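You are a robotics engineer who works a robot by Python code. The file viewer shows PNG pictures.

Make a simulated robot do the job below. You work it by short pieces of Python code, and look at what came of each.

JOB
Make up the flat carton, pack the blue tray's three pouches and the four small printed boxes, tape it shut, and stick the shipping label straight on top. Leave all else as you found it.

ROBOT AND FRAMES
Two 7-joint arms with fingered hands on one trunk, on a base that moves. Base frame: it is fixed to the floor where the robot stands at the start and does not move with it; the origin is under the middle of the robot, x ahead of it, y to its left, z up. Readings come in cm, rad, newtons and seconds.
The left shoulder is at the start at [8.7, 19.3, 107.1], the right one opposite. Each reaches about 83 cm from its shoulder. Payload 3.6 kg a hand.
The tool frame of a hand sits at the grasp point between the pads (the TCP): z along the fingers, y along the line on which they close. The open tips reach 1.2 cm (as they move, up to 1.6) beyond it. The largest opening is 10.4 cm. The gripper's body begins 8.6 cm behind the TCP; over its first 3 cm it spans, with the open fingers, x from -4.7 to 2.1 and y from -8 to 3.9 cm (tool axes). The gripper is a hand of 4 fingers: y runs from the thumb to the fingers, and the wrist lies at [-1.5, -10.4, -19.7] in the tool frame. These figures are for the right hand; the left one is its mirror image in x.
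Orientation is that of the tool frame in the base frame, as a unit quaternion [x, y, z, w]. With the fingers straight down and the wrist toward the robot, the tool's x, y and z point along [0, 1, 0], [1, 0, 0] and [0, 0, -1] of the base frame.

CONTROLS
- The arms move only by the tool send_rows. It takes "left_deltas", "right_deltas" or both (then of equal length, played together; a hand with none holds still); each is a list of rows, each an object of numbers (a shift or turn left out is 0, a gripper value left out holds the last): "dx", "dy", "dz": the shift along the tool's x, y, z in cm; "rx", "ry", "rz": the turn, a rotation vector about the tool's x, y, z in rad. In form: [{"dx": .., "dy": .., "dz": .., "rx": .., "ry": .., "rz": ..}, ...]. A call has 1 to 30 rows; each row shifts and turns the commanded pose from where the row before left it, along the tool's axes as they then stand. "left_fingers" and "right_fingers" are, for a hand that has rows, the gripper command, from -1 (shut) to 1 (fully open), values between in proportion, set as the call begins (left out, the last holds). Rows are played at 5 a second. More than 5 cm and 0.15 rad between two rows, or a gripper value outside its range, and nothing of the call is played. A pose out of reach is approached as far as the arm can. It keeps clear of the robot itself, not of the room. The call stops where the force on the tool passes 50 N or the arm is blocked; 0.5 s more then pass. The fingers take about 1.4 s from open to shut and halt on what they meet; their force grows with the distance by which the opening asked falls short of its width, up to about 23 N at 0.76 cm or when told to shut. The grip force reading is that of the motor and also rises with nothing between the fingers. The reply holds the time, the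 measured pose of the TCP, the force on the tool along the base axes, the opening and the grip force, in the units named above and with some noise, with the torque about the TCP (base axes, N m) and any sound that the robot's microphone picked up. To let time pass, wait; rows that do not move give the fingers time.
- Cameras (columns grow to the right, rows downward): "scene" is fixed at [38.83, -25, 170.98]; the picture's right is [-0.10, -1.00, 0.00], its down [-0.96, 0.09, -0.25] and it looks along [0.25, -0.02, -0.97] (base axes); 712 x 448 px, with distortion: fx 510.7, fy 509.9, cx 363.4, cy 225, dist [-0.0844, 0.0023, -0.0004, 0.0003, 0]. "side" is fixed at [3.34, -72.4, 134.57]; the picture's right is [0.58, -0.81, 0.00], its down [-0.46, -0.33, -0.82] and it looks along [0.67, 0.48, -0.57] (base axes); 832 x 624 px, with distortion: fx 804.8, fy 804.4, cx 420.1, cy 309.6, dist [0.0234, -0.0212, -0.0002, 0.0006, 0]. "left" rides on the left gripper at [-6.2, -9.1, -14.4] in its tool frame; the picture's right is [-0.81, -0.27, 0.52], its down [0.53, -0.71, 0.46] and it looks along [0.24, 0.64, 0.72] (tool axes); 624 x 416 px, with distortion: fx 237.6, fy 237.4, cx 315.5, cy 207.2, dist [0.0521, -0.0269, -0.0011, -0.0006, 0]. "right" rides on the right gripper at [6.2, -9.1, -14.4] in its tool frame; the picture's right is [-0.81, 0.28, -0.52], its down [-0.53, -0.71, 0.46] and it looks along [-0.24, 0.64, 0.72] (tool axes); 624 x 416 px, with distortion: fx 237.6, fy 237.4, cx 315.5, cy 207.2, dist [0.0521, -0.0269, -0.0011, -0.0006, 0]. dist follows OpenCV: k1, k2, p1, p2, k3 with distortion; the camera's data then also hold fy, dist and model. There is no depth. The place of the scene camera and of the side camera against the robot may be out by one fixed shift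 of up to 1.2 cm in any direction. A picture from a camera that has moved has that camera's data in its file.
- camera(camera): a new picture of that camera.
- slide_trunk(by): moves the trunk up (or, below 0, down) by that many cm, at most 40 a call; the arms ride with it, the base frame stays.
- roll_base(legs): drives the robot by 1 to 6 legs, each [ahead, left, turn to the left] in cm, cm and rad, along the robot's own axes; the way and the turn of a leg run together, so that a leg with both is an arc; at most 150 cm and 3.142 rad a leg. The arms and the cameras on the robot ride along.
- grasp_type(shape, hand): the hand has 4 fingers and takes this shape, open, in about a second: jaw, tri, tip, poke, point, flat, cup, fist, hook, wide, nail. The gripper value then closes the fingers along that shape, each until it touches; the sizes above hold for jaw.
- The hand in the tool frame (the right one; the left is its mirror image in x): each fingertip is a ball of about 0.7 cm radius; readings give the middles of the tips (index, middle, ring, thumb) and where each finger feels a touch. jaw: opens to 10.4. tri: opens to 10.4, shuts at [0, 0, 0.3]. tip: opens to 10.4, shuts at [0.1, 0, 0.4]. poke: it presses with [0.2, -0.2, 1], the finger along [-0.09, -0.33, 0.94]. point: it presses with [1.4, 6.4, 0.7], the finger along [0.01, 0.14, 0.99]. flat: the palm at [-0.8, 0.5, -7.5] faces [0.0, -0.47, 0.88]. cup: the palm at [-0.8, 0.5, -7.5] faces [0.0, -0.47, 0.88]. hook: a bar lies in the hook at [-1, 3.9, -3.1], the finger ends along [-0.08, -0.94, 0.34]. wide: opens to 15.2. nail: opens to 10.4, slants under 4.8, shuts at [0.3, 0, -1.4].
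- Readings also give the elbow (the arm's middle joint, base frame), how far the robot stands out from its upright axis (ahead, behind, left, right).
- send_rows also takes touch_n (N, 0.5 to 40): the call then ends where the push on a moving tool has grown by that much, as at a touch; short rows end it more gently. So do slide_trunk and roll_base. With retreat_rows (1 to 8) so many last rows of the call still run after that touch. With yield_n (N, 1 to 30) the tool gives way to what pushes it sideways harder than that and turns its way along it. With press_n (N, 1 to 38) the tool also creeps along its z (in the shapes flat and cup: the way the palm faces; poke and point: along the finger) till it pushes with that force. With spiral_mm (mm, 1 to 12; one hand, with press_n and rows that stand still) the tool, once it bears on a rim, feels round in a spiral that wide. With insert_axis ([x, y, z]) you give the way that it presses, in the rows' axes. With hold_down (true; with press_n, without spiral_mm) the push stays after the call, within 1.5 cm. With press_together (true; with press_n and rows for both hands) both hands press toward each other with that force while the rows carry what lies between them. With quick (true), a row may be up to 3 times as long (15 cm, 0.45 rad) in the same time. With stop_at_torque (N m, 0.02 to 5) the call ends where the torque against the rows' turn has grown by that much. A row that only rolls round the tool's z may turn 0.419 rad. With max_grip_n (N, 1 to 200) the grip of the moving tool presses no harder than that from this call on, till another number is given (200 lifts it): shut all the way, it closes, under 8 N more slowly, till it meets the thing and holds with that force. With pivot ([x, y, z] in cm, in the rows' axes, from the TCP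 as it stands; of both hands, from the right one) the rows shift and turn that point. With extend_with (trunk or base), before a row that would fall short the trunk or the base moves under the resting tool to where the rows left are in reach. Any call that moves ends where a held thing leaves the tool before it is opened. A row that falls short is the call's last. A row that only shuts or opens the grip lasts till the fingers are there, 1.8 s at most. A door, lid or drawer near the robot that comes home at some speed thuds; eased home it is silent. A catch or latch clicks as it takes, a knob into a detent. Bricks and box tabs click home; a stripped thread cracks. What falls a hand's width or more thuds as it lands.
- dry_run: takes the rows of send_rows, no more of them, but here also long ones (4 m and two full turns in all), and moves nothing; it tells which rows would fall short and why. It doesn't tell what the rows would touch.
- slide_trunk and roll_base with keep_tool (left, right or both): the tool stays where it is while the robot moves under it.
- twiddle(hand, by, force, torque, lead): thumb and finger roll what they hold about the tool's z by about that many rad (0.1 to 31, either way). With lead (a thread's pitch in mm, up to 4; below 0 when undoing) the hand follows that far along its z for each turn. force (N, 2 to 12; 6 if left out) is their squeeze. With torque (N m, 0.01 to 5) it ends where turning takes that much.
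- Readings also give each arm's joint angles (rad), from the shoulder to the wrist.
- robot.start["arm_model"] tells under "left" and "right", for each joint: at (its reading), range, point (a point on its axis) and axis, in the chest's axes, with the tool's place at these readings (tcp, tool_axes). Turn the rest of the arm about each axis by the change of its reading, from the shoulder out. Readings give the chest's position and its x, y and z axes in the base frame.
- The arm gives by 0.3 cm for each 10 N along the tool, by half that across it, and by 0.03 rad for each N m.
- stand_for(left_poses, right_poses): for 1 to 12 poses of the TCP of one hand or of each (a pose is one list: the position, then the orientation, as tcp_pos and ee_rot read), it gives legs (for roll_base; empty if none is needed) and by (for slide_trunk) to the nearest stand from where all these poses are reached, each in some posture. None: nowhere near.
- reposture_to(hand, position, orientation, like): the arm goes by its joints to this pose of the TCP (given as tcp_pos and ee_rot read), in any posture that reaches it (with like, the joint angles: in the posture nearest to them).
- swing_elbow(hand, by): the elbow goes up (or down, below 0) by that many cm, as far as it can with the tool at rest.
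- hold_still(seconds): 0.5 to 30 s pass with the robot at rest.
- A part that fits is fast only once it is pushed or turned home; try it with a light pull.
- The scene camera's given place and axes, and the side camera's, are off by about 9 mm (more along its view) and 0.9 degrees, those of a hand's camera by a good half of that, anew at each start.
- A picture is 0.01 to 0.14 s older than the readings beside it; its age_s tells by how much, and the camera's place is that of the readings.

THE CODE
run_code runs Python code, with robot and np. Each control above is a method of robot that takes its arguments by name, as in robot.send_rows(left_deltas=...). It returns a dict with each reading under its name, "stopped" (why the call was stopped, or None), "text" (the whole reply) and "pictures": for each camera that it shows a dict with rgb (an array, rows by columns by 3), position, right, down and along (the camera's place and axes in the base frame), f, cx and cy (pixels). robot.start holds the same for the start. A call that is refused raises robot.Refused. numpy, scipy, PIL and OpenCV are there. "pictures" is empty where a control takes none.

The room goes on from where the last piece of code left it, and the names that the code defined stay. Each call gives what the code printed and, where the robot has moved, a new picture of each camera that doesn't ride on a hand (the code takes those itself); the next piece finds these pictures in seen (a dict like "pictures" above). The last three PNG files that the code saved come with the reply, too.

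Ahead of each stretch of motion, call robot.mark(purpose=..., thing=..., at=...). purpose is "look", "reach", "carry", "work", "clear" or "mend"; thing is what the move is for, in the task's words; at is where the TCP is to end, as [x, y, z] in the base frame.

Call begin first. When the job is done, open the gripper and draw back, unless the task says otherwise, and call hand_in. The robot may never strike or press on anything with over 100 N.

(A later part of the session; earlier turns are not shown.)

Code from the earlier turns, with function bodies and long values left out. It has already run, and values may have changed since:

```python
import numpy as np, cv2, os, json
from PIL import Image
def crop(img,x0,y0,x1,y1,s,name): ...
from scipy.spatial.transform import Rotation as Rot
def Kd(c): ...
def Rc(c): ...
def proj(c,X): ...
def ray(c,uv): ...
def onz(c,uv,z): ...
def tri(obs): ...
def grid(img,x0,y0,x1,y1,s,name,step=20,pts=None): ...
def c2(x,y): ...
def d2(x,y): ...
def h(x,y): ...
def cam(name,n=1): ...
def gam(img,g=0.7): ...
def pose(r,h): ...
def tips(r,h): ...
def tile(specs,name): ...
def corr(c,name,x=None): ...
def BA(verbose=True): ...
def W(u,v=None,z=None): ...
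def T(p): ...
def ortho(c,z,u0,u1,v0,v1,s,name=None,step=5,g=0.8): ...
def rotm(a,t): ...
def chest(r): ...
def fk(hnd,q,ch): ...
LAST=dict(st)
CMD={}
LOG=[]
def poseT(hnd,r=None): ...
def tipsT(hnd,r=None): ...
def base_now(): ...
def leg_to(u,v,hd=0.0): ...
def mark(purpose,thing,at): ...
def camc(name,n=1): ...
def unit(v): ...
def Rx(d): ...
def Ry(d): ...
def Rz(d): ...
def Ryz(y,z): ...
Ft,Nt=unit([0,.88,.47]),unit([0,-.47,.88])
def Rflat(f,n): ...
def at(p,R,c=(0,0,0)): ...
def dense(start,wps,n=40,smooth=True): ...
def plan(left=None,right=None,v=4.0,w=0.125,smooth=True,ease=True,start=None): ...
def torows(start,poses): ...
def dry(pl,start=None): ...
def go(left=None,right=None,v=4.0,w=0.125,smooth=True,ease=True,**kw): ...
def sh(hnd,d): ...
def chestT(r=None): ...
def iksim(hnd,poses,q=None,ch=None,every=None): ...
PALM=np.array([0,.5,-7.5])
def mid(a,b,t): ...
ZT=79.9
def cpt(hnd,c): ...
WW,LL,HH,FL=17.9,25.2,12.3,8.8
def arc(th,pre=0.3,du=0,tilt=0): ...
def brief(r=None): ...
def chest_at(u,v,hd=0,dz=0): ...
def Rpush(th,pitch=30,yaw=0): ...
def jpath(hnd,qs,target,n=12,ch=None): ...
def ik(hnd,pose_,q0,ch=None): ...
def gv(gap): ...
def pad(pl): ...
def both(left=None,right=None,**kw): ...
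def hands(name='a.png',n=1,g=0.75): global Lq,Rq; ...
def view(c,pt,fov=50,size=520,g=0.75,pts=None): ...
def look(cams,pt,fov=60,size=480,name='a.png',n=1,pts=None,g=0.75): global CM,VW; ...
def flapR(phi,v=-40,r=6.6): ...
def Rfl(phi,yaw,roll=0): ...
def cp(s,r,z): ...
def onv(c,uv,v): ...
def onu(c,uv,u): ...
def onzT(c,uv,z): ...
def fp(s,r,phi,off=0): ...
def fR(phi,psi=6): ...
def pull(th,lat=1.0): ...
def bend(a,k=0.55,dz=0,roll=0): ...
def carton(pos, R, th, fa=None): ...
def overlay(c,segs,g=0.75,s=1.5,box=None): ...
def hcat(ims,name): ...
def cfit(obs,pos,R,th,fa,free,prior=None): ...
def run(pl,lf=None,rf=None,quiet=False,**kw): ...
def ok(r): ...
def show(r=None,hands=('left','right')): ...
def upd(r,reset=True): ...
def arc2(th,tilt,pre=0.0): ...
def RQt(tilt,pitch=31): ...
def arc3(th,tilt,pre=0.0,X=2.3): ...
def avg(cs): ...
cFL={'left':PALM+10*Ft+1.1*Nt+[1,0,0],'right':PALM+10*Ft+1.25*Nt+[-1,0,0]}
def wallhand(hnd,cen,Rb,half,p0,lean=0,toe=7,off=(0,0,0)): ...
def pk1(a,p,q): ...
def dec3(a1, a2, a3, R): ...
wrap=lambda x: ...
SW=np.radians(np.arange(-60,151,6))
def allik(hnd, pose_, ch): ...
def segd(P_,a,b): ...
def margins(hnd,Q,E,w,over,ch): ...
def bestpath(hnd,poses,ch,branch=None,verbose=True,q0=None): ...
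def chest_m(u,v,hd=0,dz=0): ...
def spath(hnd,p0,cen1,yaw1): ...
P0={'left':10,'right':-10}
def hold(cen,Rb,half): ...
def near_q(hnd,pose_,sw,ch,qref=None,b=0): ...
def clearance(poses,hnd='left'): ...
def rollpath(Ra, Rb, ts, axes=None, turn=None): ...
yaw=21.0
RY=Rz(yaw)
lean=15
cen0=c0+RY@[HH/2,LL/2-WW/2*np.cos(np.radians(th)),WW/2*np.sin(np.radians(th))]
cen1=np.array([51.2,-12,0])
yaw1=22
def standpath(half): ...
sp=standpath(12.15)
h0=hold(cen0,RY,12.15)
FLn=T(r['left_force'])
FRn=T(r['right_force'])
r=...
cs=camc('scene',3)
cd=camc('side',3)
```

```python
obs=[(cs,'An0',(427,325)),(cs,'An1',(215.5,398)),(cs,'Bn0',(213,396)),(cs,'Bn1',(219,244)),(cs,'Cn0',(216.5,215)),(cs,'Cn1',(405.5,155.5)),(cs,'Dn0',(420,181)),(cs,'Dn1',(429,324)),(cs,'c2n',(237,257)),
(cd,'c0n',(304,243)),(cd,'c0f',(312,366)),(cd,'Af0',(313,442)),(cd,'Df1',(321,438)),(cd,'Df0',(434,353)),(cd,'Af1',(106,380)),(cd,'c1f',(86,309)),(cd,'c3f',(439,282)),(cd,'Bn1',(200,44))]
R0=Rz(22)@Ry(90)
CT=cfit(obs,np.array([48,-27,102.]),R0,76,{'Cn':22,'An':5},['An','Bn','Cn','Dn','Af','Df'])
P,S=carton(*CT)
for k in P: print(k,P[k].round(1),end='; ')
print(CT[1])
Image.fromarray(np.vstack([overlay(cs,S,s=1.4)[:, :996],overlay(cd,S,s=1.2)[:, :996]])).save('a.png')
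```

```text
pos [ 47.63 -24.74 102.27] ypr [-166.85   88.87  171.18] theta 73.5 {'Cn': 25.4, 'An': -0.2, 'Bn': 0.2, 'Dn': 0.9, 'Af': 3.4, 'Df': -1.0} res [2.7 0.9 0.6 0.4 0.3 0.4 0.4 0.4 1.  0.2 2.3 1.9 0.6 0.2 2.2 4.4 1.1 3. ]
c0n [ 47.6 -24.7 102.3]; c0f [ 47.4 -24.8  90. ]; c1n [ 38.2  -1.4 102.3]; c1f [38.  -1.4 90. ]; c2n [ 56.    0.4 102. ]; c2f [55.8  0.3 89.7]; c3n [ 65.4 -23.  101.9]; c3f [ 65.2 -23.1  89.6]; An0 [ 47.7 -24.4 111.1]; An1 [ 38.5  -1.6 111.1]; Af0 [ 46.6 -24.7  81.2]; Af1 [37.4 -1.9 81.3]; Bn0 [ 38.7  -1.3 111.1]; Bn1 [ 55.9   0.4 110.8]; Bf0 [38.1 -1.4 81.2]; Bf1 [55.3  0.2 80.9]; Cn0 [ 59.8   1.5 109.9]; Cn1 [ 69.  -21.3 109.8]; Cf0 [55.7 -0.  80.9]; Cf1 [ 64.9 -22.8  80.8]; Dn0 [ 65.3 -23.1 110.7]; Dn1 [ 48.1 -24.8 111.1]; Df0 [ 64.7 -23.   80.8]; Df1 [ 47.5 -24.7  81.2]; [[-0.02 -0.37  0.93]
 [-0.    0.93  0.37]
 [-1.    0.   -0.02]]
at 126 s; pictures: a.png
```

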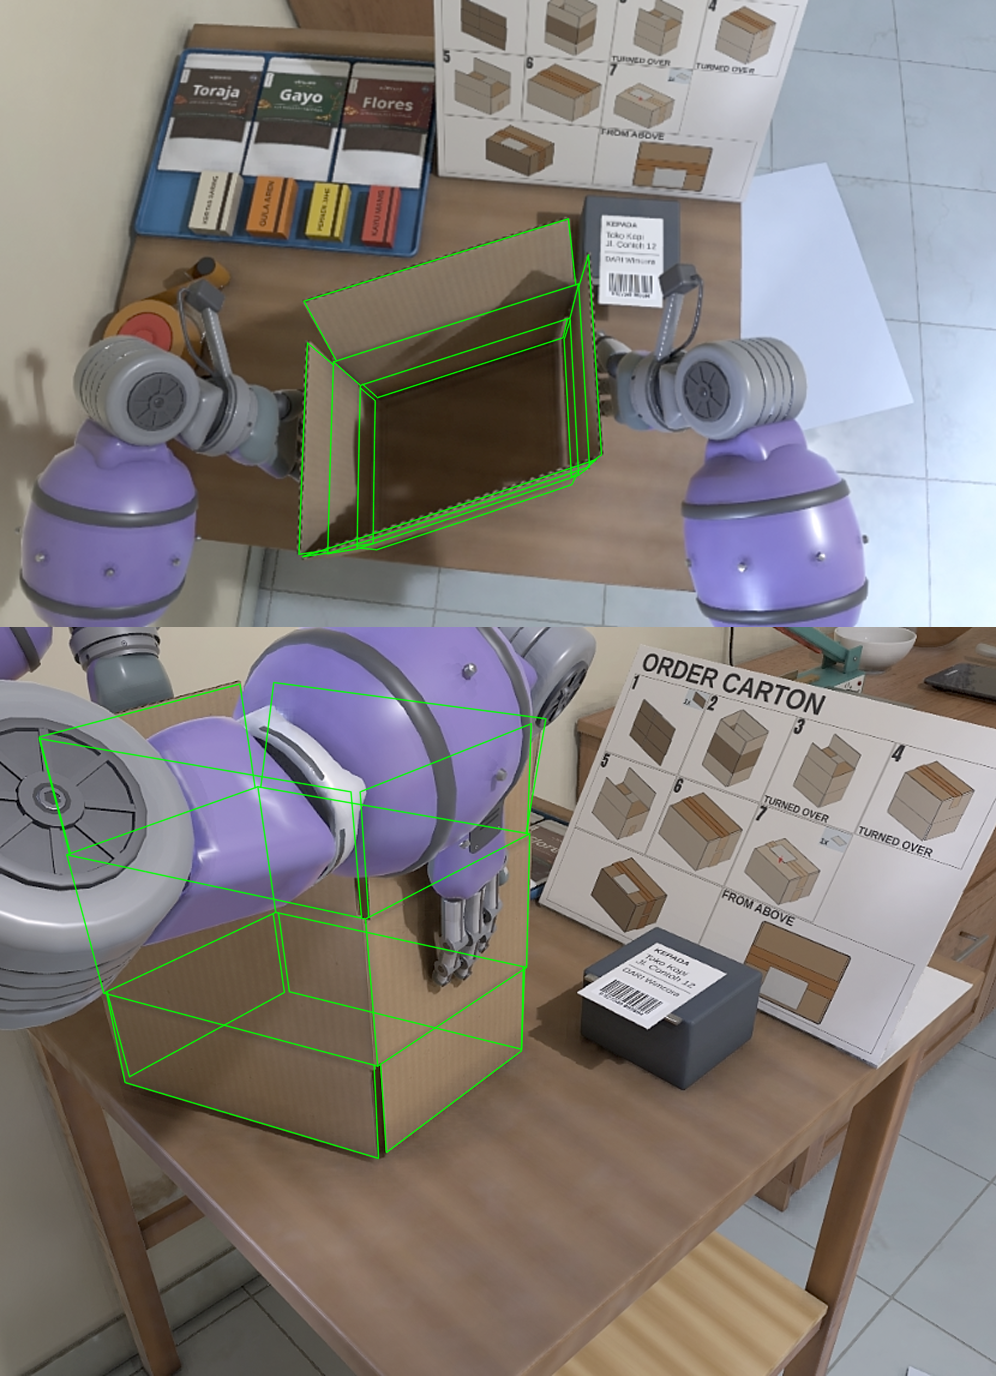

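```python
am=robot.start['arm_model']['right']
print(am)
def holdS(cen,yw,half,ln): return {k:wallhand(k,np.array(cen,float),Rz(yw)@Ry(90),half,P0[k],ln) for k in P0}
zc=ZT+16
for yw,c1 in((22,(51.2,-12)),(45,(53,-11)),(70,(54,-11))):
    ps=[holdS([51.2+(c1[0]-51.2)*t,-12+(c1[1]+12)*t,zc],22+(yw-22)*t,12.15,15*(1-t)) for t in np.linspace(0,1,6)]
    print('== yaw',yw)
    for k in P0: bestpath(k,[p[k] for p in ps],chestT(),q0=np.array(LAST[k+'_joints']) if k+'_joints' in LAST else None)
print([k for k in LAST])
```

```text
{'at': [0.00384, 1.24093, 1.74393, 2.26544, 1.8134, -2.0101, 0.40963], 'range': [[-1.15192, 2.96706], [-0.40143, 2.56563], [-2.56563, 2.56563], [0.03491, 2.51327], [-2.86234, 2.86234], [-2.00713, 2.00713], [-3.00197, 3.00197]], 'point': [[2.0, -12.46, 0.0], [2.0, -19.26, 0.0], [2.01, -28.12, -3.03], [1.53, -49.71, -7.39], [-0.05, -49.1, 2.13], [-2.71, -42.05, 20.2], [2.5, -42.05, 18.43]], 'axis': [[0.0, -1.0, 0.0], [-1.0, 0.0, -0.0038], [0.0012, -0.9461, -0.324], [-0.9844, 0.0558, -0.1667], [-0.1359, 0.3604, 0.9229], [0.1282, -0.9173, 0.3771], [0.9469, 0.0002, -0.3214]], 'slides': [False, False, False, False, False, False, False], 'tcp': [17.02, -40.54, 9.77], 'tool_axes': [[-0.0002, 1.0, 0.0001], [0.8266, 0.0001, 0.5628], [0.5628, 0.0001, -0.8266]]}
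== yaw 22
left cost 0.0 minmargin 0.75
   0 [ 1.76  0.53 -1.72  0.96 -0.93  1.26 -1.12] sw 96 m 0.75 elb [ 22.  18. 125.] wr [ 49.   9. 120.]
   1 [ 1.76  0.56 -1.72  1.   -0.94  1.22 -1.06] sw 96 m 0.79 elb [ 22.  19. 125.] wr [ 49.  10. 120.]
   3 [ 1.77  0.6  -1.73  1.09 -0.97  1.14 -0.93] sw 96 m 0.84 elb [ 21.  20. 126.] wr [ 48.  10. 120.]
   5 [ 1.77  0.64 -1.73  1.17 -1.01  1.06 -0.8 ] sw 96 m 0.83 elb [ 21.  21. 126.] wr [ 46.  10. 120.]
right cost 173359.9 minmargin -1.51
   0 [ 1.57  0.29 -1.13  0.64 -1.47  1.33 -1.51] sw 66 m 0.68 elb [ 24. -40. 121.] wr [ 52. -34. 120.]
   1 [ 1.59  0.25 -1.14  0.55 -1.45  1.37 -1.6 ] sw 66 m 0.50 elb [ 24. -39. 122.] wr [ 53. -34. 120.]
   3 [ 1.66  0.1  -1.1   0.2  -1.47  1.46 -1.88] sw 60 m -0.37 elb [ 25. -34. 124.] wr [ 54. -34. 120.]
   5 [ 1.66  0.1  -1.1   0.2  -1.47  1.52 -1.97] sw 60 m -1.51 elb [ 25. -34. 124.] wr [ 55. -34. 120.]
== yaw 45
left cost 0.1 minmargin 0.57
   0 [ 1.55  0.51 -1.24  0.96 -1.32  1.44 -1.03] sw 72 m 0.57 elb [ 22.  18. 121.] wr [ 49.   9. 120.]
   1 [ 1.51  0.59 -1.22  1.11 -1.35  1.35 -0.85] sw 72 m 0.66 elb [ 20.  20. 120.] wr [ 47.   9. 120.]
   3 [ 1.45  0.69 -1.19  1.36 -1.49  1.2  -0.46] sw 72 m 0.81 elb [ 18.  23. 119.] wr [ 44.   9. 120.]
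   5 [ 1.39  0.74 -1.16  1.55 -1.7   1.12 -0.05] sw 72 m 0.74 elb [ 17.  24. 118.] wr [ 40.   7. 120.]
right cost 35591061.2 minmargin -11.69
   0 [ 1.57  0.29 -1.13  0.64 -1.47  1.33 -1.51] sw 66 m 0.68 elb [ 24. -40. 121.] wr [ 52. -34. 120.]
   1 [ 1.66  0.09 -1.1   0.2  -1.47  1.44 -1.85] sw 60 m -1.34 elb [ 25. -34. 124.] wr [ 55. -33. 120.]
   3 [ 1.67  0.07 -1.09  0.2  -1.48  1.58 -2.05] sw 60 m -6.60 elb [ 25. -33. 124.] wr [ 60. -32. 120.]
   5 [ 1.68  0.04 -1.08  0.2  -1.53  1.72 -2.24] sw 60 m -11.69 elb [ 25. -32. 124.] wr [ 65. -30. 120.]
== yaw 70
left cost 0.3 minmargin 0.52
   0 [ 1.5   0.5  -1.12  0.96 -1.41  1.49 -1.02] sw 66 m 0.52 elb [ 21.  18. 120.] wr [ 49.   9. 120.]
   1 [ 1.42  0.61 -1.08  1.23 -1.48  1.35 -0.69] sw 66 m 0.65 elb [ 19.  21. 118.] wr [ 46.   9. 120.]
   3 [ 1.29  0.7  -1.02  1.6  -1.8   1.2  -0.01] sw 66 m 0.81 elb [ 17.  23. 116.] wr [ 39.   6. 120.]
   5 [ 1.23  0.64 -1.01  1.81 -2.21  1.28  0.67] sw 66 m 0.66 elb [ 17.  22. 114.] wr [ 35.   0. 120.]
right cost 44430552.8 minmargin -20.11
   0 [ 1.54  0.27 -1.03  0.64 -1.57  1.37 -1.51] sw 60 m 0.64 elb [ 24. -39. 120.] wr [ 52. -34. 120.]
   1 [ 1.66  0.08 -0.99  0.2  -1.58  1.5  -1.91] sw 54 m -3.40 elb [ 25. -33. 124.] wr [ 57. -33. 120.]
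   3 [ 1.67  0.03 -0.98  0.2  -1.63  1.72 -2.23] sw 54 m -12.38 elb [ 25. -32. 124.] wr [ 66. -29. 120.]
   5 [ 1.68 -0.05 -0.96  0.2  -1.76  1.91 -2.56] sw 54 m -20.11 elb [ 25. -29. 125.] wr [ 73. -23. 120.]
['stopped', 'text', 'clock', 'left_tcp_pos', 'left_ee_rot', 'left_force', 'left_moment', 'left_finger_gap', 'left_grasp_force', 'left_shape', 'left_fingertips', 'left_joint angles', 'left_elbow', 'right_tcp_pos', 'right_ee_rot', 'right_force', 'right_moment', 'right_finger_gap', 'right_grasp_force', 'right_shape', 'right_fingertips', 'right_joint angles', 'right_elbow', 'trunk travel left (down, up)', 'robot x, y, heading', 'stands out', 'chest position', 'chest axes', 'pictures', 'arm_model', "left joints allow a turn about the tool's z of", "right joints allow a turn about the tool's z of", 'stopped in row 8 (left hand)', 'right hand out of reach, approached as far as the arm can', 'left hand out of reach, approached as far as the arm can', 'stopped in row 10 (left hand)', 'left_touch', 'right_touch']
at 126 s; pictures: none, as the robot has not moved
```

```python
print(LAST['stands out'],LAST['robot x, y, heading'],LAST['trunk travel left (down, up)'])
tipL=np.array([1.05,10.0,-2.0]); 
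print(np.array(LAST['left_fingertips']),np.array(LAST['right_fingertips']))
print(tipsT('left'),tipsT('right'))
def Rdown(hnd,yw,toe=7,p0=0):
    # flat hand, fingers down, palm toward the box centre; yw = box yaw (left hand sits at +Y of the box)
    sg=1 if hnd=='left' else -1
    return Rz(yw)@Ry(90)@Ry(p0*sg)@Rz(-sg*toe)@Rflat([1,0,0],[0,-sg,0])
def fpose(hnd,cen,yw,half,z,hy=None,toe=7,p0=10):
    sg=1 if hnd=='left' else -1
    p=np.array([cen[0],cen[1],z])+Rz(yw)@[0,sg*half,0]
    return at(p,Rdown(hnd,yw if hy is None else hy,toe,p0),cFL[hnd])
def score(ch,PP):
    out={}
    for k in PP:
        Q,mm,c,E=bestpath(k,PP[k],ch,verbose=False); out[k]=mm.min()
    return out
cB=(54,-11)
PP={k:[holdS([51.2+(cB[0]-51.2)*t,-12+(cB[1]+12)*t,zc],22+48*t,12.15,15*(1-t))[k] for t in (0,0.33,0.66,1)]+[fpose(k,cB,70,13.2,107),fpose(k,cB,70,7,103),fpose(k,cB,70,7,98)] for k in P0}
import time; t0=time.time()
for u in(2,8,13):
    for v in(-14,-22):
        for hd in(0,15,30):
            s=score(chest_m(u,v,hd),PP); print(u,v,hd,{k:round(float(x),2) for k,x in s.items()})
print(time.time()-t0)
```

```text
[70.8, 26.0, 34.4, 31.3] [-11.39, -12.69, -0.149] [-50.0, 3.6]
[[-1.17  9.55 -2.44]
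 [ 1.04 10.55 -1.85]
 [ 3.37  9.68 -2.33]
 [-3.99  5.7  -4.75]] [[ 1.17 10.   -2.96]
 [-1.06 10.76 -2.14]
 [-3.26  9.8  -2.44]
 [ 4.1   5.67 -4.74]]
[[48.47  0.43 95.1 ]
 [46.13 -0.02 94.36]
 [44.01 -0.13 95.75]
 [51.94  1.55 98.95]] [[ 58.44 -24.8   95.64]
 [ 56.37 -24.61  94.26]
 [ 54.04 -24.85  94.86]
 [ 60.5  -24.51 100.76]]
2 -14 0 {'left': 0.33, 'right': -9.23}
2 -14 15 {'left': 0.49, 'right': -4.15}
2 -14 30 {'left': 0.46, 'right': 0.16}
2 -22 0 {'left': 0.32, 'right': -10.84}
2 -22 15 {'left': 0.51, 'right': -5.69}
2 -22 30 {'left': 0.46, 'right': -0.82}
8 -14 0 {'left': -0.1, 'right': -3.31}
8 -14 15 {'left': 0.27, 'right': 0.25}
8 -14 30 {'left': 0.49, 'right': 0.33}
8 -22 0 {'left': -0.12, 'right': -5.06}
8 -22 15 {'left': 0.25, 'right': 0.18}
8 -22 30 {'left': 0.44, 'right': 0.38}
13 -14 0 {'left': -0.44, 'right': 0.28}
13 -14 15 {'left': -0.09, 'right': 0.4}
13 -14 30 {'left': 0.25, 'right': 0.28}
13 -22 0 {'left': -0.46, 'right': -0.28}
13 -22 15 {'left': -0.11, 'right': 0.36}
13 -22 30 {'left': 0.25, 'right': 0.26}
27.37306261062622
at 126 s; pictures: none, as the robot has not moved
```

```python
def lpose(hnd,cen,half,z,yw=70,**kw): return fpose(hnd,cen,yw-90,half,z,**kw)
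PP2={k:PP[k]+[fpose(k,cB,70,7,112,hy=55),fpose(k,cB,25,14,113),lpose(k,cB,13,107),lpose(k,cB,4,101.5)] for k in P0}
for u,v,hd in((8,-14,25),(8,-8,22),(6,-10,28),(10,-10,22),(10,-4,20),(6,-14,28)):
    ch=chest_m(u,v,hd); o={}
    for k in P0:
        Q,mm,c,E=bestpath(k,PP2[k],ch,verbose=False); o[k]=mm.round(2)
    print(u,v,hd); print(o['left']); print(o['right'])
```

```text
8 -14 25
[ 0.5   0.58  0.59  0.56  0.49  0.59  0.67  0.57  0.43 -2.26  0.16]
[ 0.69  0.89  0.74  0.51  0.34  0.55  0.61  0.49  0.57 -0.13  0.17]
8 -8 22
[ 0.44  0.45  0.52  0.45  0.43  0.57  0.56  0.48  0.34 -1.15  0.12]
[ 0.88  0.8   0.54  0.38  0.25  0.51  0.58  0.45  0.54 -0.01  0.16]
6 -10 28
[ 0.5   0.55  0.56  0.53  0.53  0.53  0.54  0.54  0.37 -5.09 -2.45]
[0.88 0.72 0.66 0.5  0.28 0.46 0.52 0.34 0.47 0.   0.19]
10 -10 22
[0.43 0.45 0.52 0.46 0.34 0.56 0.61 0.56 0.12 0.13 0.28]
[ 0.69  0.83  0.58  0.43  0.31  0.56  0.61  0.5   0.57 -0.18  0.03]
10 -4 20
[0.36 0.41 0.41 0.4  0.38 0.47 0.5  0.41 0.09 0.25 0.19]
[ 0.74  0.42  0.55  0.48  0.31  0.47  0.53  0.4   0.46 -0.01  0.05]
6 -14 28
[ 0.48  0.65  0.69  0.6   0.53  0.63  0.64  0.61  0.56 -5.25 -2.07]
[ 0.84  0.9   0.74  0.47  0.3   0.52  0.59  0.47  0.56 -0.04  0.24]
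at 126 s; pictures: none, as the robot has not moved
```

```python
def Rh(hnd,yw,pitch,toe,hy=0):
    # flat hand at the wall whose outward normal is sg*Y of frame yw; pitch of fingers below X; toe = roll of the palm toward down about X
    sg=1 if hnd=='left' else -1
    return Rz(yw+hy)@Rx(-sg*toe)@Ry(pitch)@Rflat([1,0,0],[0,-sg,0])
print(Rh('left',0,90,20)@Ft,Rh('left',0,90,20)@Nt)
def hp(hnd,cen,yw,half,z,pitch,toe,hy=0,x=0):
    sg=1 if hnd=='left' else -1
    return at(np.array([cen[0],cen[1],z])+Rz(yw)@[x,sg*half,0],Rh(hnd,yw,pitch,toe,hy),cFL[hnd])
ch=chest_m(9,-11,20)
for k in P0:
    print(k,bestpath(k,PP[k],ch,verbose=False)[1].round(2))
    for pitch in(45,60,75,90,105):
        print(pitch,[bestpath(k,[hp(k,cB,-20,10,107.5,pitch,5,hy),hp(k,cB,-20,5,105,pitch,20,hy),hp(k,cB,-20,2.5,101,pitch,35,hy)],ch,verbose=False)[1].round(2) for hy in(0,15)])
```

```text
[ 0.   -0.34 -0.94] [ 0.   -0.94  0.34]
left [0.51 0.49 0.55 0.44 0.36 0.58 0.62]
45 [array([0.64, 0.71, 0.67]), array([0.67, 0.73, 0.74])]
60 [array([0.55, 0.67, 0.71]), array([0.55, 0.73, 0.76])]
75 [array([0.54, 0.64, 0.7 ]), array([0.53, 0.62, 0.66])]
90 [array([0.54, 0.56, 0.54]), array([0.59, 0.68, 0.69])]
105 [array([-0.45, -0.62, -2.21]), array([0.35, 0.45, 0.47])]
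right [0.46 0.48 0.52 0.53 0.35 0.53 0.6 ]
45 [array([-0.47, -0.47, -0.25]), array([-0.47, -0.47, -0.18])]
60 [array([-0.47, -0.47, -0.28]), array([-0.46, -0.34, -0.06])]
75 [array([-0.15, -0.18, -0.06]), array([-0.02,  0.06,  0.27])]
90 [array([0.31, 0.26, 0.34]), array([0.42, 0.55, 0.73])]
105 [array([0.44, 0.64, 0.83]), array([0.42, 0.67, 0.86])]
at 126 s; pictures: none, as the robot has not moved
```

```python
print(base_now())
lg=leg_to(9,-11,np.radians(20)); print(lg)
mark('carry','carton',holdS([54,-11,ZT+15],70,12.15,0)['right'][0])
keep=dict(CMD)
r=robot.roll_base(legs=[[float(x) for x in lg]],keep_tool='both'); upd(r); print(r['text'][:300]); show(r,('left','right')); print(base_now())
for k in P0: print(k,CMD[k][0]-keep[k][0],Rot.from_matrix(CMD[k][1]@keep[k][1].T).as_rotvec())
```

```text
(array([ -9.31, -14.28]), np.float64(0.004588974175501026))
[18.698789921052352, 0.010322542193904948, 0.34447687622336487]
clock: 130.8
left_tcp_pos: [47.87, -12.84, 103.25]
left_ee_rot: [-0.032, 0.826, -0.556, -0.084]
left_force: [-1.8, 4.9, -0.4]
left_moment: [0.49, 0.12, -0.06]
left_finger_gap: 0.02
left_grasp_force: 0.0
left_shape: flat
left_fingertips: [[-1.21, 9.71, -2.6], [1.05, 10.62, -1.98], [3.23, 9.77, -2.38]
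t 130.8 
L p [ 49.27  -5.37 103.25] y [-0.2   0.35 -0.91] z [ 0.04 -0.93 -0.37] F [-2.5  4.6 -0.4] M [ 0.47  0.19 -0.06] gap 0.02 0.0 elb [ 26.  18. 106.] q [ 0.97  0.11 -0.58  1.68  1.15 -1.97  2.43] touch [[-1.22, 9.54, -2.04], [1.12, 10.51, -1.57], [3.25, 9.65, -1.85], None]
R p [ 54.78 -18.86 103.49] y [ 0.21 -0.36 -0.91] z [-0.06  0.93 -0.37] F [ 2.3 -6.9  0. ] M [-0.49 -0.23  0.03] gap 9.6 0.0 elb [ 33. -55. 121.] q [ 0.5   1.35 -0.36  2.09  1.61 -1.09  2.25] touch [[1.22, 9.27, -1.89], [-1.16, 10.42, -1.5], None, None]
(array([  9.01, -11.45]), np.float64(0.34458897417550105))
left [-0.25 -0.08  0.08] [ 0.01  0.   -0.01]
right [-0.07 -0.24 -0.01] [-0.02  0.    0.01]
at 131 s; pictures: scene, side
```

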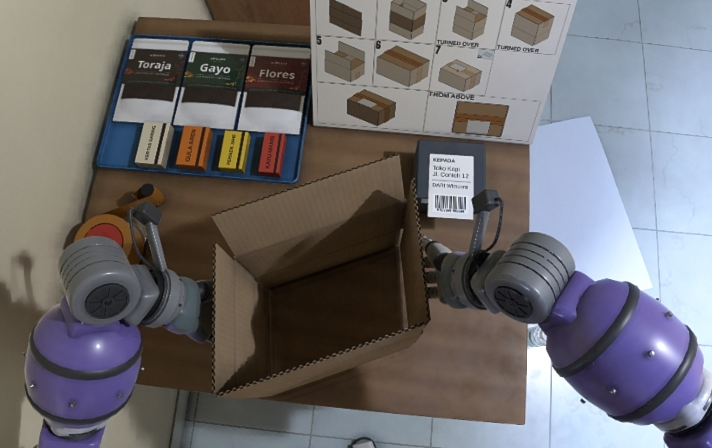

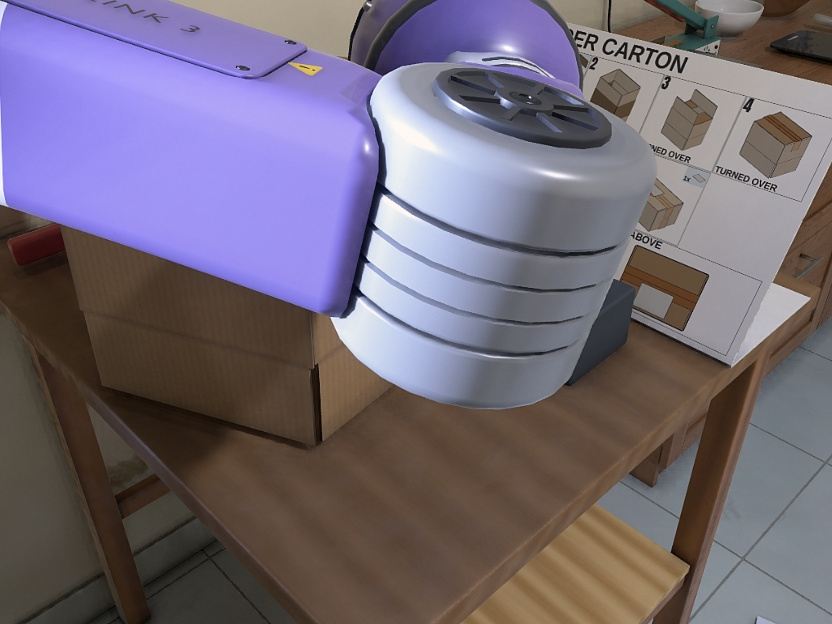

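```python
ch=chestT(); print(ch[0],Rot.from_matrix(ch[1]).as_euler('ZYX',degrees=True))
for yw,c in((22,(51.2,-12)),(35,(52,-12)),(45,(53,-12)),(55,(54,-11)),(70,(54,-11)),(55,(58,-8)),(55,(54,-4))):
    p=holdS([c[0],c[1],zc],yw,12.15,0)['left']
    Q,E,w_,ov=allik('left',p,ch); M=margins('left',Q,E,w_,ov,ch)
    print(yw,c)
    for i in range(len(SW)):
        if np.degrees(SW[i]).round() in(30,48,66,84,102,120): print('   sw',np.degrees(SW[i]).round(),Q[i,0].round(2),M[i,0].round(2),E[i].round(0))
```

```text
[ 10.08 -10.47 128.31] [19.73 15.19 -0.  ]
22 (51.2, -12)
   sw 30.0 [ 0.95  0.21 -0.63  1.8   1.14 -1.8   2.71] 0.21 [ 24.  20. 105.]
   sw 48.0 [ 1.12  0.38 -0.89  1.8   1.34 -1.56  2.79] 0.21 [ 24.  25. 110.]
   sw 66.0 [ 1.34  0.5  -1.19  1.8   1.52 -1.3   2.83] 0.18 [ 25.  29. 115.]
   sw 84.0 [ 1.61  0.55 -1.54  1.8   1.7  -1.05  2.82] 0.18 [ 27.  31. 122.]
   sw 102.0 [ 1.89  0.52 -1.88  1.8   1.94 -0.8   2.74] 0.21 [ 28.  30. 128.]
   sw 120.0 [ 2.12  0.41 -2.2   1.8   2.28 -0.58  2.53] 0.37 [ 29.  28. 134.]
35 (52, -12)
   sw 30.0 [ 0.86  0.23 -0.64  1.98  1.02 -1.76  2.97] 0.03 [ 22.  20. 104.]
   sw 48.0 [ 1.05  0.41 -0.89  1.98  1.19 -1.51  3.09] -0.09 [ 23.  26. 108.]
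   sw 66.0 [ 1.29  0.54 -1.19  1.98  1.33 -1.26 -3.1 ] -0.1 [ 24.  30. 114.]
   sw 84.0 [ 1.59  0.59 -1.53  1.98  1.47 -0.99 -3.05] -0.05 [ 25.  31. 121.]
   sw 102.0 [ 1.88  0.56 -1.88  1.98  1.62 -0.72 -3.04] -0.04 [ 27.  31. 128.]
   sw 120.0 [ 2.14  0.44 -2.2   1.98  1.85 -0.45 -3.12] -0.12 [ 28.  28. 135.]
45 (53, -12)
   sw 30.0 [ 0.82  0.21 -0.67  2.07  0.89 -1.75 -3.12] -0.11 [ 21.  19. 103.]
   sw 48.0 [ 1.01  0.4  -0.9   2.07  1.04 -1.52 -2.96] 0.04 [ 22.  25. 107.]
   sw 66.0 [ 1.26  0.53 -1.19  2.07  1.16 -1.27 -2.83] 0.17 [ 24.  29. 113.]
   sw 84.0 [ 1.56  0.58 -1.53  2.07  1.26 -1.01 -2.72] 0.14 [ 26.  31. 120.]
   sw 102.0 [ 1.87  0.55 -1.87  2.07  1.35 -0.74 -2.63] 0.16 [ 27.  31. 128.]
   sw 120.0 [ 2.13  0.43 -2.17  2.07  1.41 -0.46 -2.53] 0.38 [ 29.  28. 135.]
55 (54, -11)
   sw 30.0 [ 0.78  0.2  -0.7   2.14  0.75 -1.75 -2.94] 0.06 [ 20.  18. 102.]
   sw 48.0 [ 0.98  0.38 -0.92  2.14  0.9  -1.54 -2.75] 0.26 [ 22.  24. 106.]
   sw 66.0 [ 1.24  0.51 -1.2   2.14  1.01 -1.31 -2.58] 0.36 [ 24.  29. 113.]
   sw 84.0 [ 1.54  0.57 -1.53  2.14  1.09 -1.06 -2.43] 0.17 [ 26.  31. 120.]
   sw 102.0 [ 1.85  0.53 -1.86  2.14  1.13 -0.81 -2.27] 0.19 [ 27.  31. 127.]
   sw 120.0 [ 2.12  0.42 -2.15  2.14  1.1  -0.55 -2.07] 0.4 [ 29.  28. 135.]
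70 (54, -11)
   sw 30.0 [ 0.71  0.12 -0.8   2.24  0.47 -1.82 -2.66] 0.18 [ 19.  15. 101.]
   sw 48.0 [ 0.93  0.29 -1.    2.24  0.64 -1.67 -2.41] 0.34 [ 22.  21. 105.]
   sw 66.0 [ 1.2   0.4  -1.25  2.24  0.75 -1.48 -2.18] 0.53 [ 25.  26. 111.]
   sw 84.0 [ 1.49  0.45 -1.53  2.24  0.83 -1.27 -1.98] 0.39 [ 28.  28. 118.]
   sw 102.0 [ 1.79  0.43 -1.82  2.24  0.87 -1.05 -1.77] 0.4 [ 30.  28. 126.]
   sw 120.0 [ 2.06  0.32 -2.07  2.24  0.84 -0.83 -1.53] 0.49 [ 31.  26. 133.]
55 (58, -8)
   sw 30.0 [ 0.86  0.22 -0.65  1.99  0.83 -1.69 -3.04] -0.03 [ 22.  20. 104.]
   sw 48.0 [ 1.04  0.4  -0.89  1.99  0.99 -1.48 -2.87] 0.13 [ 23.  25. 108.]
   sw 66.0 [ 1.29  0.53 -1.19  1.99  1.12 -1.24 -2.73] 0.27 [ 24.  29. 114.]
   sw 84.0 [ 1.58  0.59 -1.53  1.99  1.22 -0.99 -2.61] 0.13 [ 26.  31. 121.]
   sw 102.0 [ 1.88  0.55 -1.88  1.99  1.31 -0.73 -2.51] 0.15 [ 27.  31. 128.]
   sw 120.0 [ 2.14  0.44 -2.19  1.99  1.38 -0.47 -2.4 ] 0.37 [ 28.  28. 135.]
55 (54, -4)
   sw 30.0 [ 0.77  0.36 -0.56  2.14  0.92 -1.71 -3.04] -0.04 [ 18.  23. 103.]
   sw 48.0 [ 0.96  0.57 -0.82  2.14  1.05 -1.48 -2.89] 0.12 [ 18.  29. 108.]
   sw 66.0 [ 1.24  0.72 -1.15  2.14  1.16 -1.22 -2.76] 0.0 [ 19.  33. 115.]
   sw 84.0 [ 1.59  0.77 -1.56  2.14  1.24 -0.96 -2.64] -0.16 [ 21.  35. 122.]
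   sw 102.0 [ 1.95  0.72 -1.97  2.14  1.29 -0.68 -2.52] -0.12 [ 23.  34. 129.]
   sw 120.0 [ 2.23  0.58 -2.31  2.14  1.29 -0.41 -2.37] 0.12 [ 25.  31. 136.]
at 131 s; pictures: none, as the robot has not moved
```

```python
GRIP=np.array([3.2,0,0.]); ROLLER=np.array([22.86,-3.45,0]); Rgt=np.column_stack([[-1,0,0],[0,1,0],[0,0,-1.]])
def Rgun(yw,phi):
    t=Rz(yw)@[0,1,0.]; up=np.array([0,0,1.]); p=np.radians(phi); gx=-(up*np.cos(p)+t*np.sin(p)); gy=-(t*np.cos(p)-up*np.sin(p))
    return np.column_stack([gx,gy,np.cross(gx,gy)])
def gunpose(cen,yw,s,z,phi,lat=0):
    G=Rgun(yw,phi); p=np.array([cen[0],cen[1],z])+Rz(yw)@[lat,s,0]
    return p+G@(GRIP-ROLLER),G@Rgt
def tapeposes(cen,yw,zt):
    return [gunpose(cen,yw,*a) for a in((-13.9,zt-5,-18),(-13.5,zt+0.8,-10),(-5,zt+1.2,0),(5,zt+1.2,10),(13.4,zt+0.8,35),(13.9,zt-6,55),(13.9,zt-6,35))]
for yw,cen,bs in((70,(54,-11),[(-1,-14,0),(-1,-4,0),(3,-14,10)]),(50,(54,-14),[(-1,-8,-10),(2,2,-20),(-1,-14,0)]),(33,(52,-20),[(2,-4,-20),(5,5,-35),(0,-14,-10)])):
    for b in bs:
        ch=chest_m(*b); Q,mm,c,E=bestpath('right',tapeposes(cen,yw,101.2),ch,branch=0,verbose=False)
        print(yw,b,mm.round(2),'q7',Q[:,6].round(1),'q6',Q[:,5].round(1))
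```

```text
70 (-1, -14, 0) [0.55 0.65 0.81 0.66 0.16 0.26 0.3 ] q7 [0.9 1.2 1.8 2.3 2.4 2.7 2.7] q6 [-0.6 -0.6 -0.5 -0.7 -0.9 -1.  -0.8]
70 (-1, -4, 0) [ 0.61  0.68  0.74  0.56 -0.1   0.47  0.24] q7 [0.6 0.9 1.2 1.4 1.3 1.1 1.3] q6 [-0.8 -0.8 -0.7 -0.7 -0.3  0.5  0. ]
70 (3, -14, 10) [ 0.8   0.63  0.43  0.13 -0.16  0.08  0.17] q7 [2.2 2.4 2.6 2.7 2.4 2.6 2.6] q6 [-0.1 -0.3 -0.6 -0.9 -1.1 -1.1 -1.2]
50 (-1, -8, -10) [0.85 0.75 0.64 0.56 0.29 0.35 0.4 ] q7 [2.2 2.2 2.4 2.4 2.4 2.5 2.6] q6 [-0.2 -0.4 -0.7 -1.  -1.2 -1.3 -1.2]
50 (2, 2, -20) [0.55 0.38 0.27 0.23 0.12 0.36 0.44] q7 [ 0.7  0.8  0.7  0.3 -0.3 -0.4 -0.3] q6 [-0.2  0.   0.6  1.   1.4  1.4  1.3]
50 (-1, -14, 0) [0.71 0.68 0.6  0.57 0.31 0.38 0.42] q7 [2.3 2.3 2.4 2.4 2.3 2.4 2.6] q6 [-0.5 -0.6 -0.8 -1.1 -1.4 -1.6 -1.6]
33 (2, -4, -20) [0.67 0.64 0.58 0.45 0.1  0.21 0.22] q7 [2.3 2.4 2.4 2.5 2.3 2.4 2.6] q6 [-0.5 -0.6 -0.9 -1.2 -1.4 -1.6 -1.6]
33 (5, 5, -35) [0.67 0.57 0.51 0.52 0.15 0.19 0.26] q7 [2.3 2.4 2.5 2.5 2.4 2.6 2.7] q6 [-0.1 -0.3 -0.6 -0.9 -1.1 -1.2 -1.2]
33 (0, -14, -10) [0.68 0.63 0.59 0.58 0.24 0.32 0.3 ] q7 [2.3 2.4 2.4 2.4 2.3 2.3 2.5] q6 [-0.7 -0.9 -1.1 -1.4 -1.6 -1.6 -1.6]
at 131 s; pictures: none, as the robot has not moved
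```

```python
cS=np.array([53.5,-10.5]); ywS=24
wp=[holdS([52.6,-11.1,zc],23.3,12.15,5),holdS([cS[0],cS[1],zc-0.15],ywS,12.15,-2),holdS([cS[0],cS[1],ZT+15.15],ywS,12.15,-2)]
pl=plan(left=[p['left'] for p in wp],right=[p['right'] for p in wp],v=0.9,w=0.08); print(len(pl['left']))
d=dry(pl)
if 'short' not in d['text'].split('\n')[0] or True:
    pass
```

```text
8
every row is in reach
at 132 s; pictures: scene, side
```

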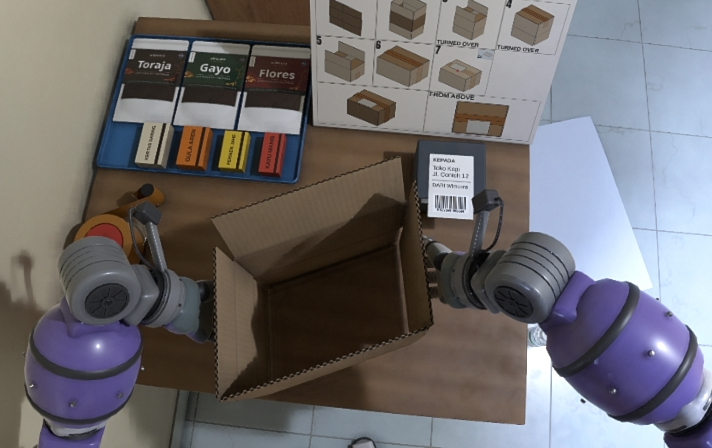

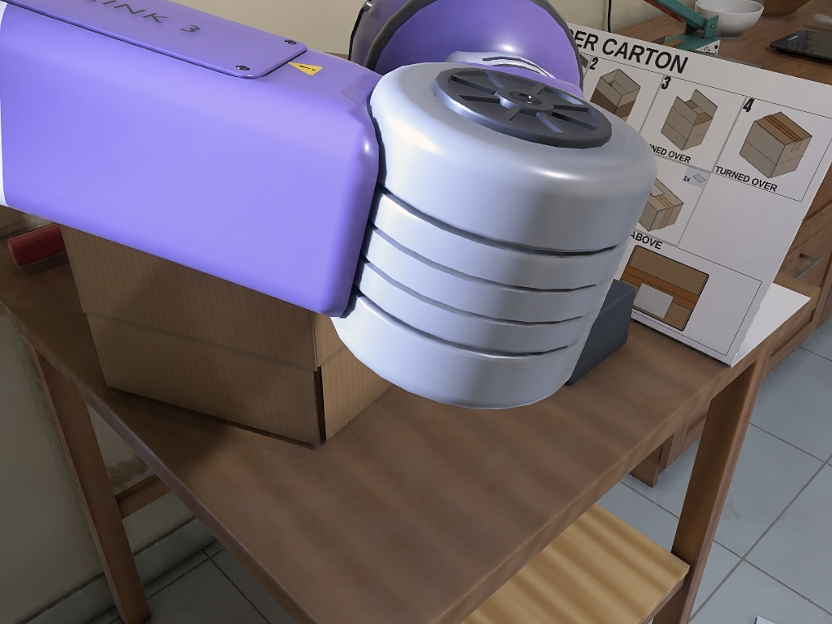

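```python
mark('carry','carton',wp[-1]['right'][0])
r=run(pl); brief()
```

```text
t 133.7 
L p [ 52.75  -2.44 102.41] y [-0.31  0.27 -0.91] z [ 0.34 -0.86 -0.37] F [-5.1  9.1  3.4] M [ 0.93  0.58 -0.27] gap 9.62 0.1 elb [ 24.  21. 107.] q [ 0.99  0.26 -0.67  1.73  1.16 -1.73  2.71] touch [[-1.05, 9.32, -1.83], [0.98, 10.39, -1.45], [3.26, 9.63, -1.92], None]
R p [ 56.28 -17.49 102.81] y [ 0.31 -0.26 -0.91] z [-0.34  0.87 -0.36] F [ 3.4 -8.2  2.2] M [-0.79 -0.42 -0.03] gap 9.6 0.0 elb [ 37. -51. 116.] q [ 0.73  1.12 -0.46  1.84  1.66 -1.38  1.85] touch [[1.14, 9.34, -2.04], [-1.15, 10.39, -1.53], [-3.34, 9.7, -1.8], None]
t 133.7 FL [-5.1  9.1  3.4] FR [ 3.4 -8.2  2.2] L [[-1.05, 9.32, -1.83], [0.98, 10.39, -1.45], [3.26, 9.63, -1.92], None] R [[1.14, 9.34, -2.04], [-1.15, 10.39, -1.53], [-3.34, 9.7, -1.8], None] None []
at 134 s; pictures: scene, side
```

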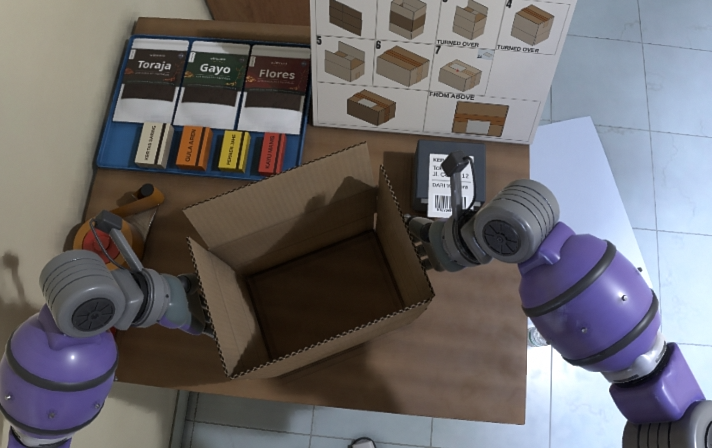

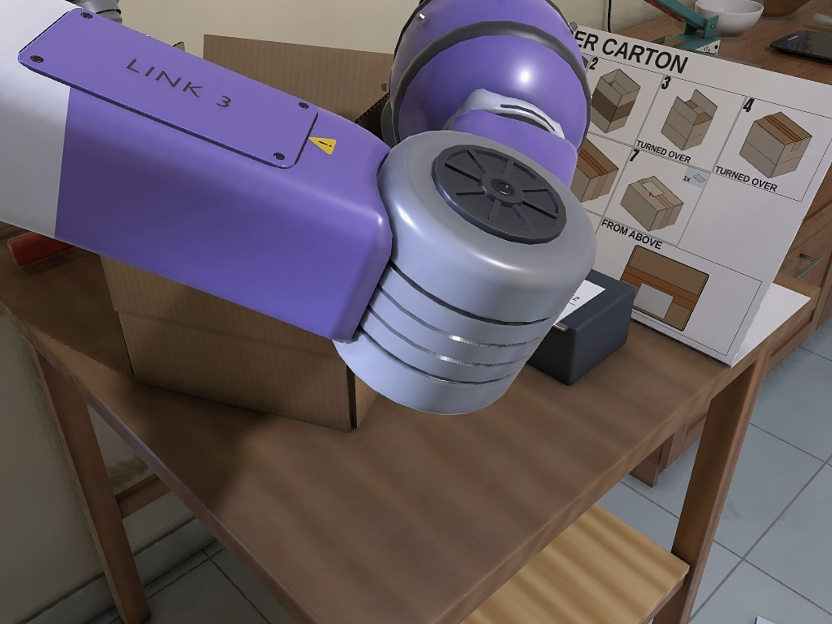

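```python
cs=camc('scene',3)
tile([(gam(cs['rgb'],0.7),170,125,460,400,3.4,20,None)],'a.png')
for l in LOG[-14:]:
    print(l['clock'],l.get('left_shape'),np.array(l['left_fingertips'])[:3].round(2).tolist(),np.array(l['right_fingertips'])[:3].round(2).tolist(),np.round(np.linalg.norm(l['left_force']),1))
```

```text
98.2 jaw [[-0.63, 0.08, 0.29], [1.03, 0.16, 0.23], [2.82, 0.23, -0.05]] [[1.28, 9.87, -2.78], [-0.92, 11.18, -2.67], [-3.07, 10.59, -3.5]] 4.7
100.9 jaw [[-0.63, 0.08, 0.29], [1.03, 0.16, 0.23], [2.82, 0.23, -0.05]] [[1.2, 9.63, -2.52], [-1.14, 10.55, -1.93], [-3.25, 9.84, -2.36]] 0.7
102.6 jaw [[-0.65, 2.03, 0.43], [1.1, 1.99, 0.42], [2.84, 1.93, 0.05]] [[1.2, 9.63, -2.52], [-1.14, 10.55, -1.93], [-3.25, 9.84, -2.36]] 1.2
105.5 jaw [[-0.65, 2.03, 0.43], [1.1, 1.99, 0.42], [2.84, 1.93, 0.05]] [[1.2, 9.63, -2.52], [-1.14, 10.55, -1.93], [-3.25, 9.84, -2.36]] 0.4
107.2 jaw [[-0.65, 2.03, 0.43], [1.1, 1.99, 0.42], [2.84, 1.93, 0.05]] [[1.2, 9.63, -2.52], [-1.14, 10.55, -1.93], [-3.25, 9.84, -2.36]] 0.6
111.2 jaw [[-0.65, 2.03, 0.43], [1.1, 1.99, 0.42], [2.84, 1.93, 0.05]] [[1.2, 9.63, -2.52], [-1.14, 10.55, -1.93], [-3.25, 9.84, -2.36]] 1.1
115.0 jaw [[-0.65, 2.03, 0.43], [1.1, 1.99, 0.42], [2.84, 1.93, 0.05]] [[1.2, 9.63, -2.52], [-1.14, 10.55, -1.93], [-3.25, 9.84, -2.36]] 0.4
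115.9 flat [[-1.1, 9.15, -1.85], [1.13, 10.42, -1.75], [3.1, 8.99, -1.67]] [[1.2, 9.63, -2.52], [-1.14, 10.55, -1.93], [-3.25, 9.84, -2.36]] 0.4
118.4 flat [[-1.24, 9.6, -2.42], [1.01, 10.58, -2.0], [3.22, 9.63, -2.38]] [[1.2, 9.63, -2.52], [-1.14, 10.55, -1.93], [-3.25, 9.84, -2.36]] 0.9
121.0 flat [[-1.24, 9.6, -2.42], [1.11, 10.71, -1.94], [3.31, 9.81, -2.39]] [[1.06, 9.53, -2.45], [-1.05, 10.61, -1.95], [-3.28, 9.68, -2.38]] 3.0
121.7 flat [[-1.07, 9.67, -2.51], [1.03, 10.68, -2.09], [3.31, 9.81, -2.39]] [[1.22, 9.62, -2.48], [-1.03, 10.69, -2.1], [-3.32, 9.83, -2.42]] 7.3
125.4 flat [[-1.17, 9.55, -2.44], [1.04, 10.55, -1.85], [3.37, 9.68, -2.33]] [[1.17, 10.0, -2.96], [-1.06, 10.76, -2.14], [-3.26, 9.8, -2.44]] 6.4
130.8 flat [[-1.21, 9.71, -2.6], [1.05, 10.62, -1.98], [3.23, 9.77, -2.38]] [[1.22, 9.5, -2.41], [-1.11, 10.64, -1.89], [-3.32, 9.84, -2.38]] 5.2
133.7 flat [[-1.07, 9.5, -2.37], [1.04, 10.57, -1.87], [3.23, 9.77, -2.38]] [[1.2, 9.6, -2.47], [-1.1, 10.61, -2.0], [-3.32, 9.84, -2.38]] 11.0
at 134 s; pictures: a.png
```

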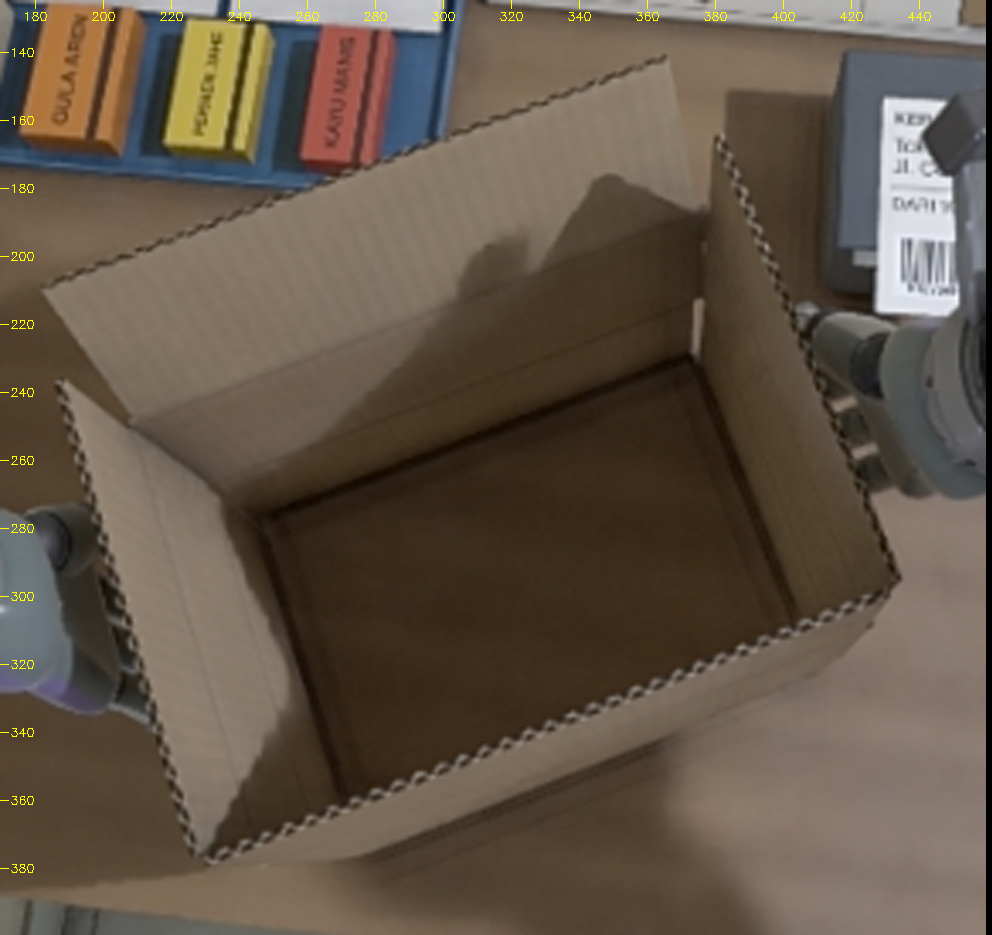

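```python
def upright(ztop):
    def pr(p,pos,R,th,fa): return np.r_[(pos[2]-ztop)*10,R[0,0]*300,R[1,0]*300]
    return pr
obs=[(cs,'An0',(432,298)),(cs,'An1',(230.5,378.5)),(cs,'Bn0',(228,376)),(cs,'Bn1',(187.5,237)),(cs,'Cn0',(182.5,208.5)),(cs,'Cn1',(365.5,141.5)),(cs,'Dn0',(380.5,165)),(cs,'Dn1',(433.5,294.5)),(cs,'c2n',(208,249)),(cs,'c3n',(377,188))]
CT=cfit(obs,np.array([50,-26,101.3]),Rz(24)@Ry(90),90,{'Cn':25,'An':0},['An','Bn','Cn','Dn'],upright(101.3))
P,S=carton(*CT)
def cinfo(CT):
    P,S=carton(*CT); c=np.mean([P['c%dn'%i] for i in range(4)],0); Y=CT[1][:,1]; yw=np.degrees(np.arctan2(-Y[0],Y[1])); print('top centre',c.round(2),'yaw %.1f'%yw,'theta %.1f'%CT[2]); return c,yw
cT,ywT=cinfo(CT)
cMT={'left':np.array([1.05,10.58,-2.0]),'right':np.array([-1.1,10.56,-1.95])}
def foldpt(hnd,cen,yw,hw,zh,al,rho,off=0.85,x=0):
    sg=1 if hnd=='left' else -1; a=np.radians(al)
    return np.array([cen[0],cen[1],0])+Rz(yw)@[x,sg*(hw-rho*np.sin(a)+off*np.cos(a)),zh+rho*np.cos(a)+off*np.sin(a)]
ZH1=ZT+FL+HH
cS=cT[:2]
Rf={'left':Rdown('left',ywT-2,7,4),'right':Rdown('right',ywT,7,4)}
wps={}
for k in P0:
    sg=1 if k=='left' else -1; R0=CMD[k][1]; p0=cpt(k,cMT[k]); n=Rz(ywT)@[0,sg,0]
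    w_=[at(p0+1.7*n+[0,0,0.5],R0,cMT[k]),at(foldpt(k,cS,ywT,12.45,ZH1,0,1.0,2.0),mid(R0,Rf[k],0.5),cMT[k]),at(foldpt(k,cS,ywT,12.45,ZH1,0,6.0,1.8),Rf[k],cMT[k])]
    w_+=[at(foldpt(k,cS,ywT,12.45,ZH1,al,6.6),Rf[k],cMT[k]) for al in(10,30,50,70,85)]
    wps[k]=w_; print(k,[ (p+R@cMT[k]).round(1) for p,R in w_])
pl=plan(left=wps['left'],right=wps['right'],v=1.8); print(len(pl['left']))
d=dry(pl)
```

```text
pos [ 51.3  -25.3  101.31] ypr [126.6   89.95 101.43] theta 89.0 {'Cn': 25.2, 'An': 0.4, 'Bn': -0.4, 'Dn': 0.9} res [1.  0.7 0.4 0.2 0.2 0.2 0.  0.2 1.4 1.3]
top centre [ 54.11 -10.23 101.32] yaw 25.2 theta 89.0
left [array([47.2,  2.7, 94. ]), array([ 48. ,   2.8, 102. ]), array([ 48. ,   2.7, 107. ]), array([ 48.9,   0.8, 107.6]), array([ 49.9,  -1.3, 107.1]), array([ 50.7,  -3. , 105.9]), array([ 51.3,  -4.3, 104.1]), array([ 51.6,  -4.8, 102.4])]
right [array([ 59.7, -23.9,  93.9]), array([ 60.3, -23.3, 102. ]), array([ 60.2, -23.1, 107. ]), array([ 59.3, -21.2, 107.6]), array([ 58.3, -19.2, 107.1]), array([ 57.5, -17.4, 105.9]), array([ 56.9, -16.1, 104.1]), array([ 56.6, -15.6, 102.4])]
16
every row is in reach
at 134 s; pictures: scene, side
```

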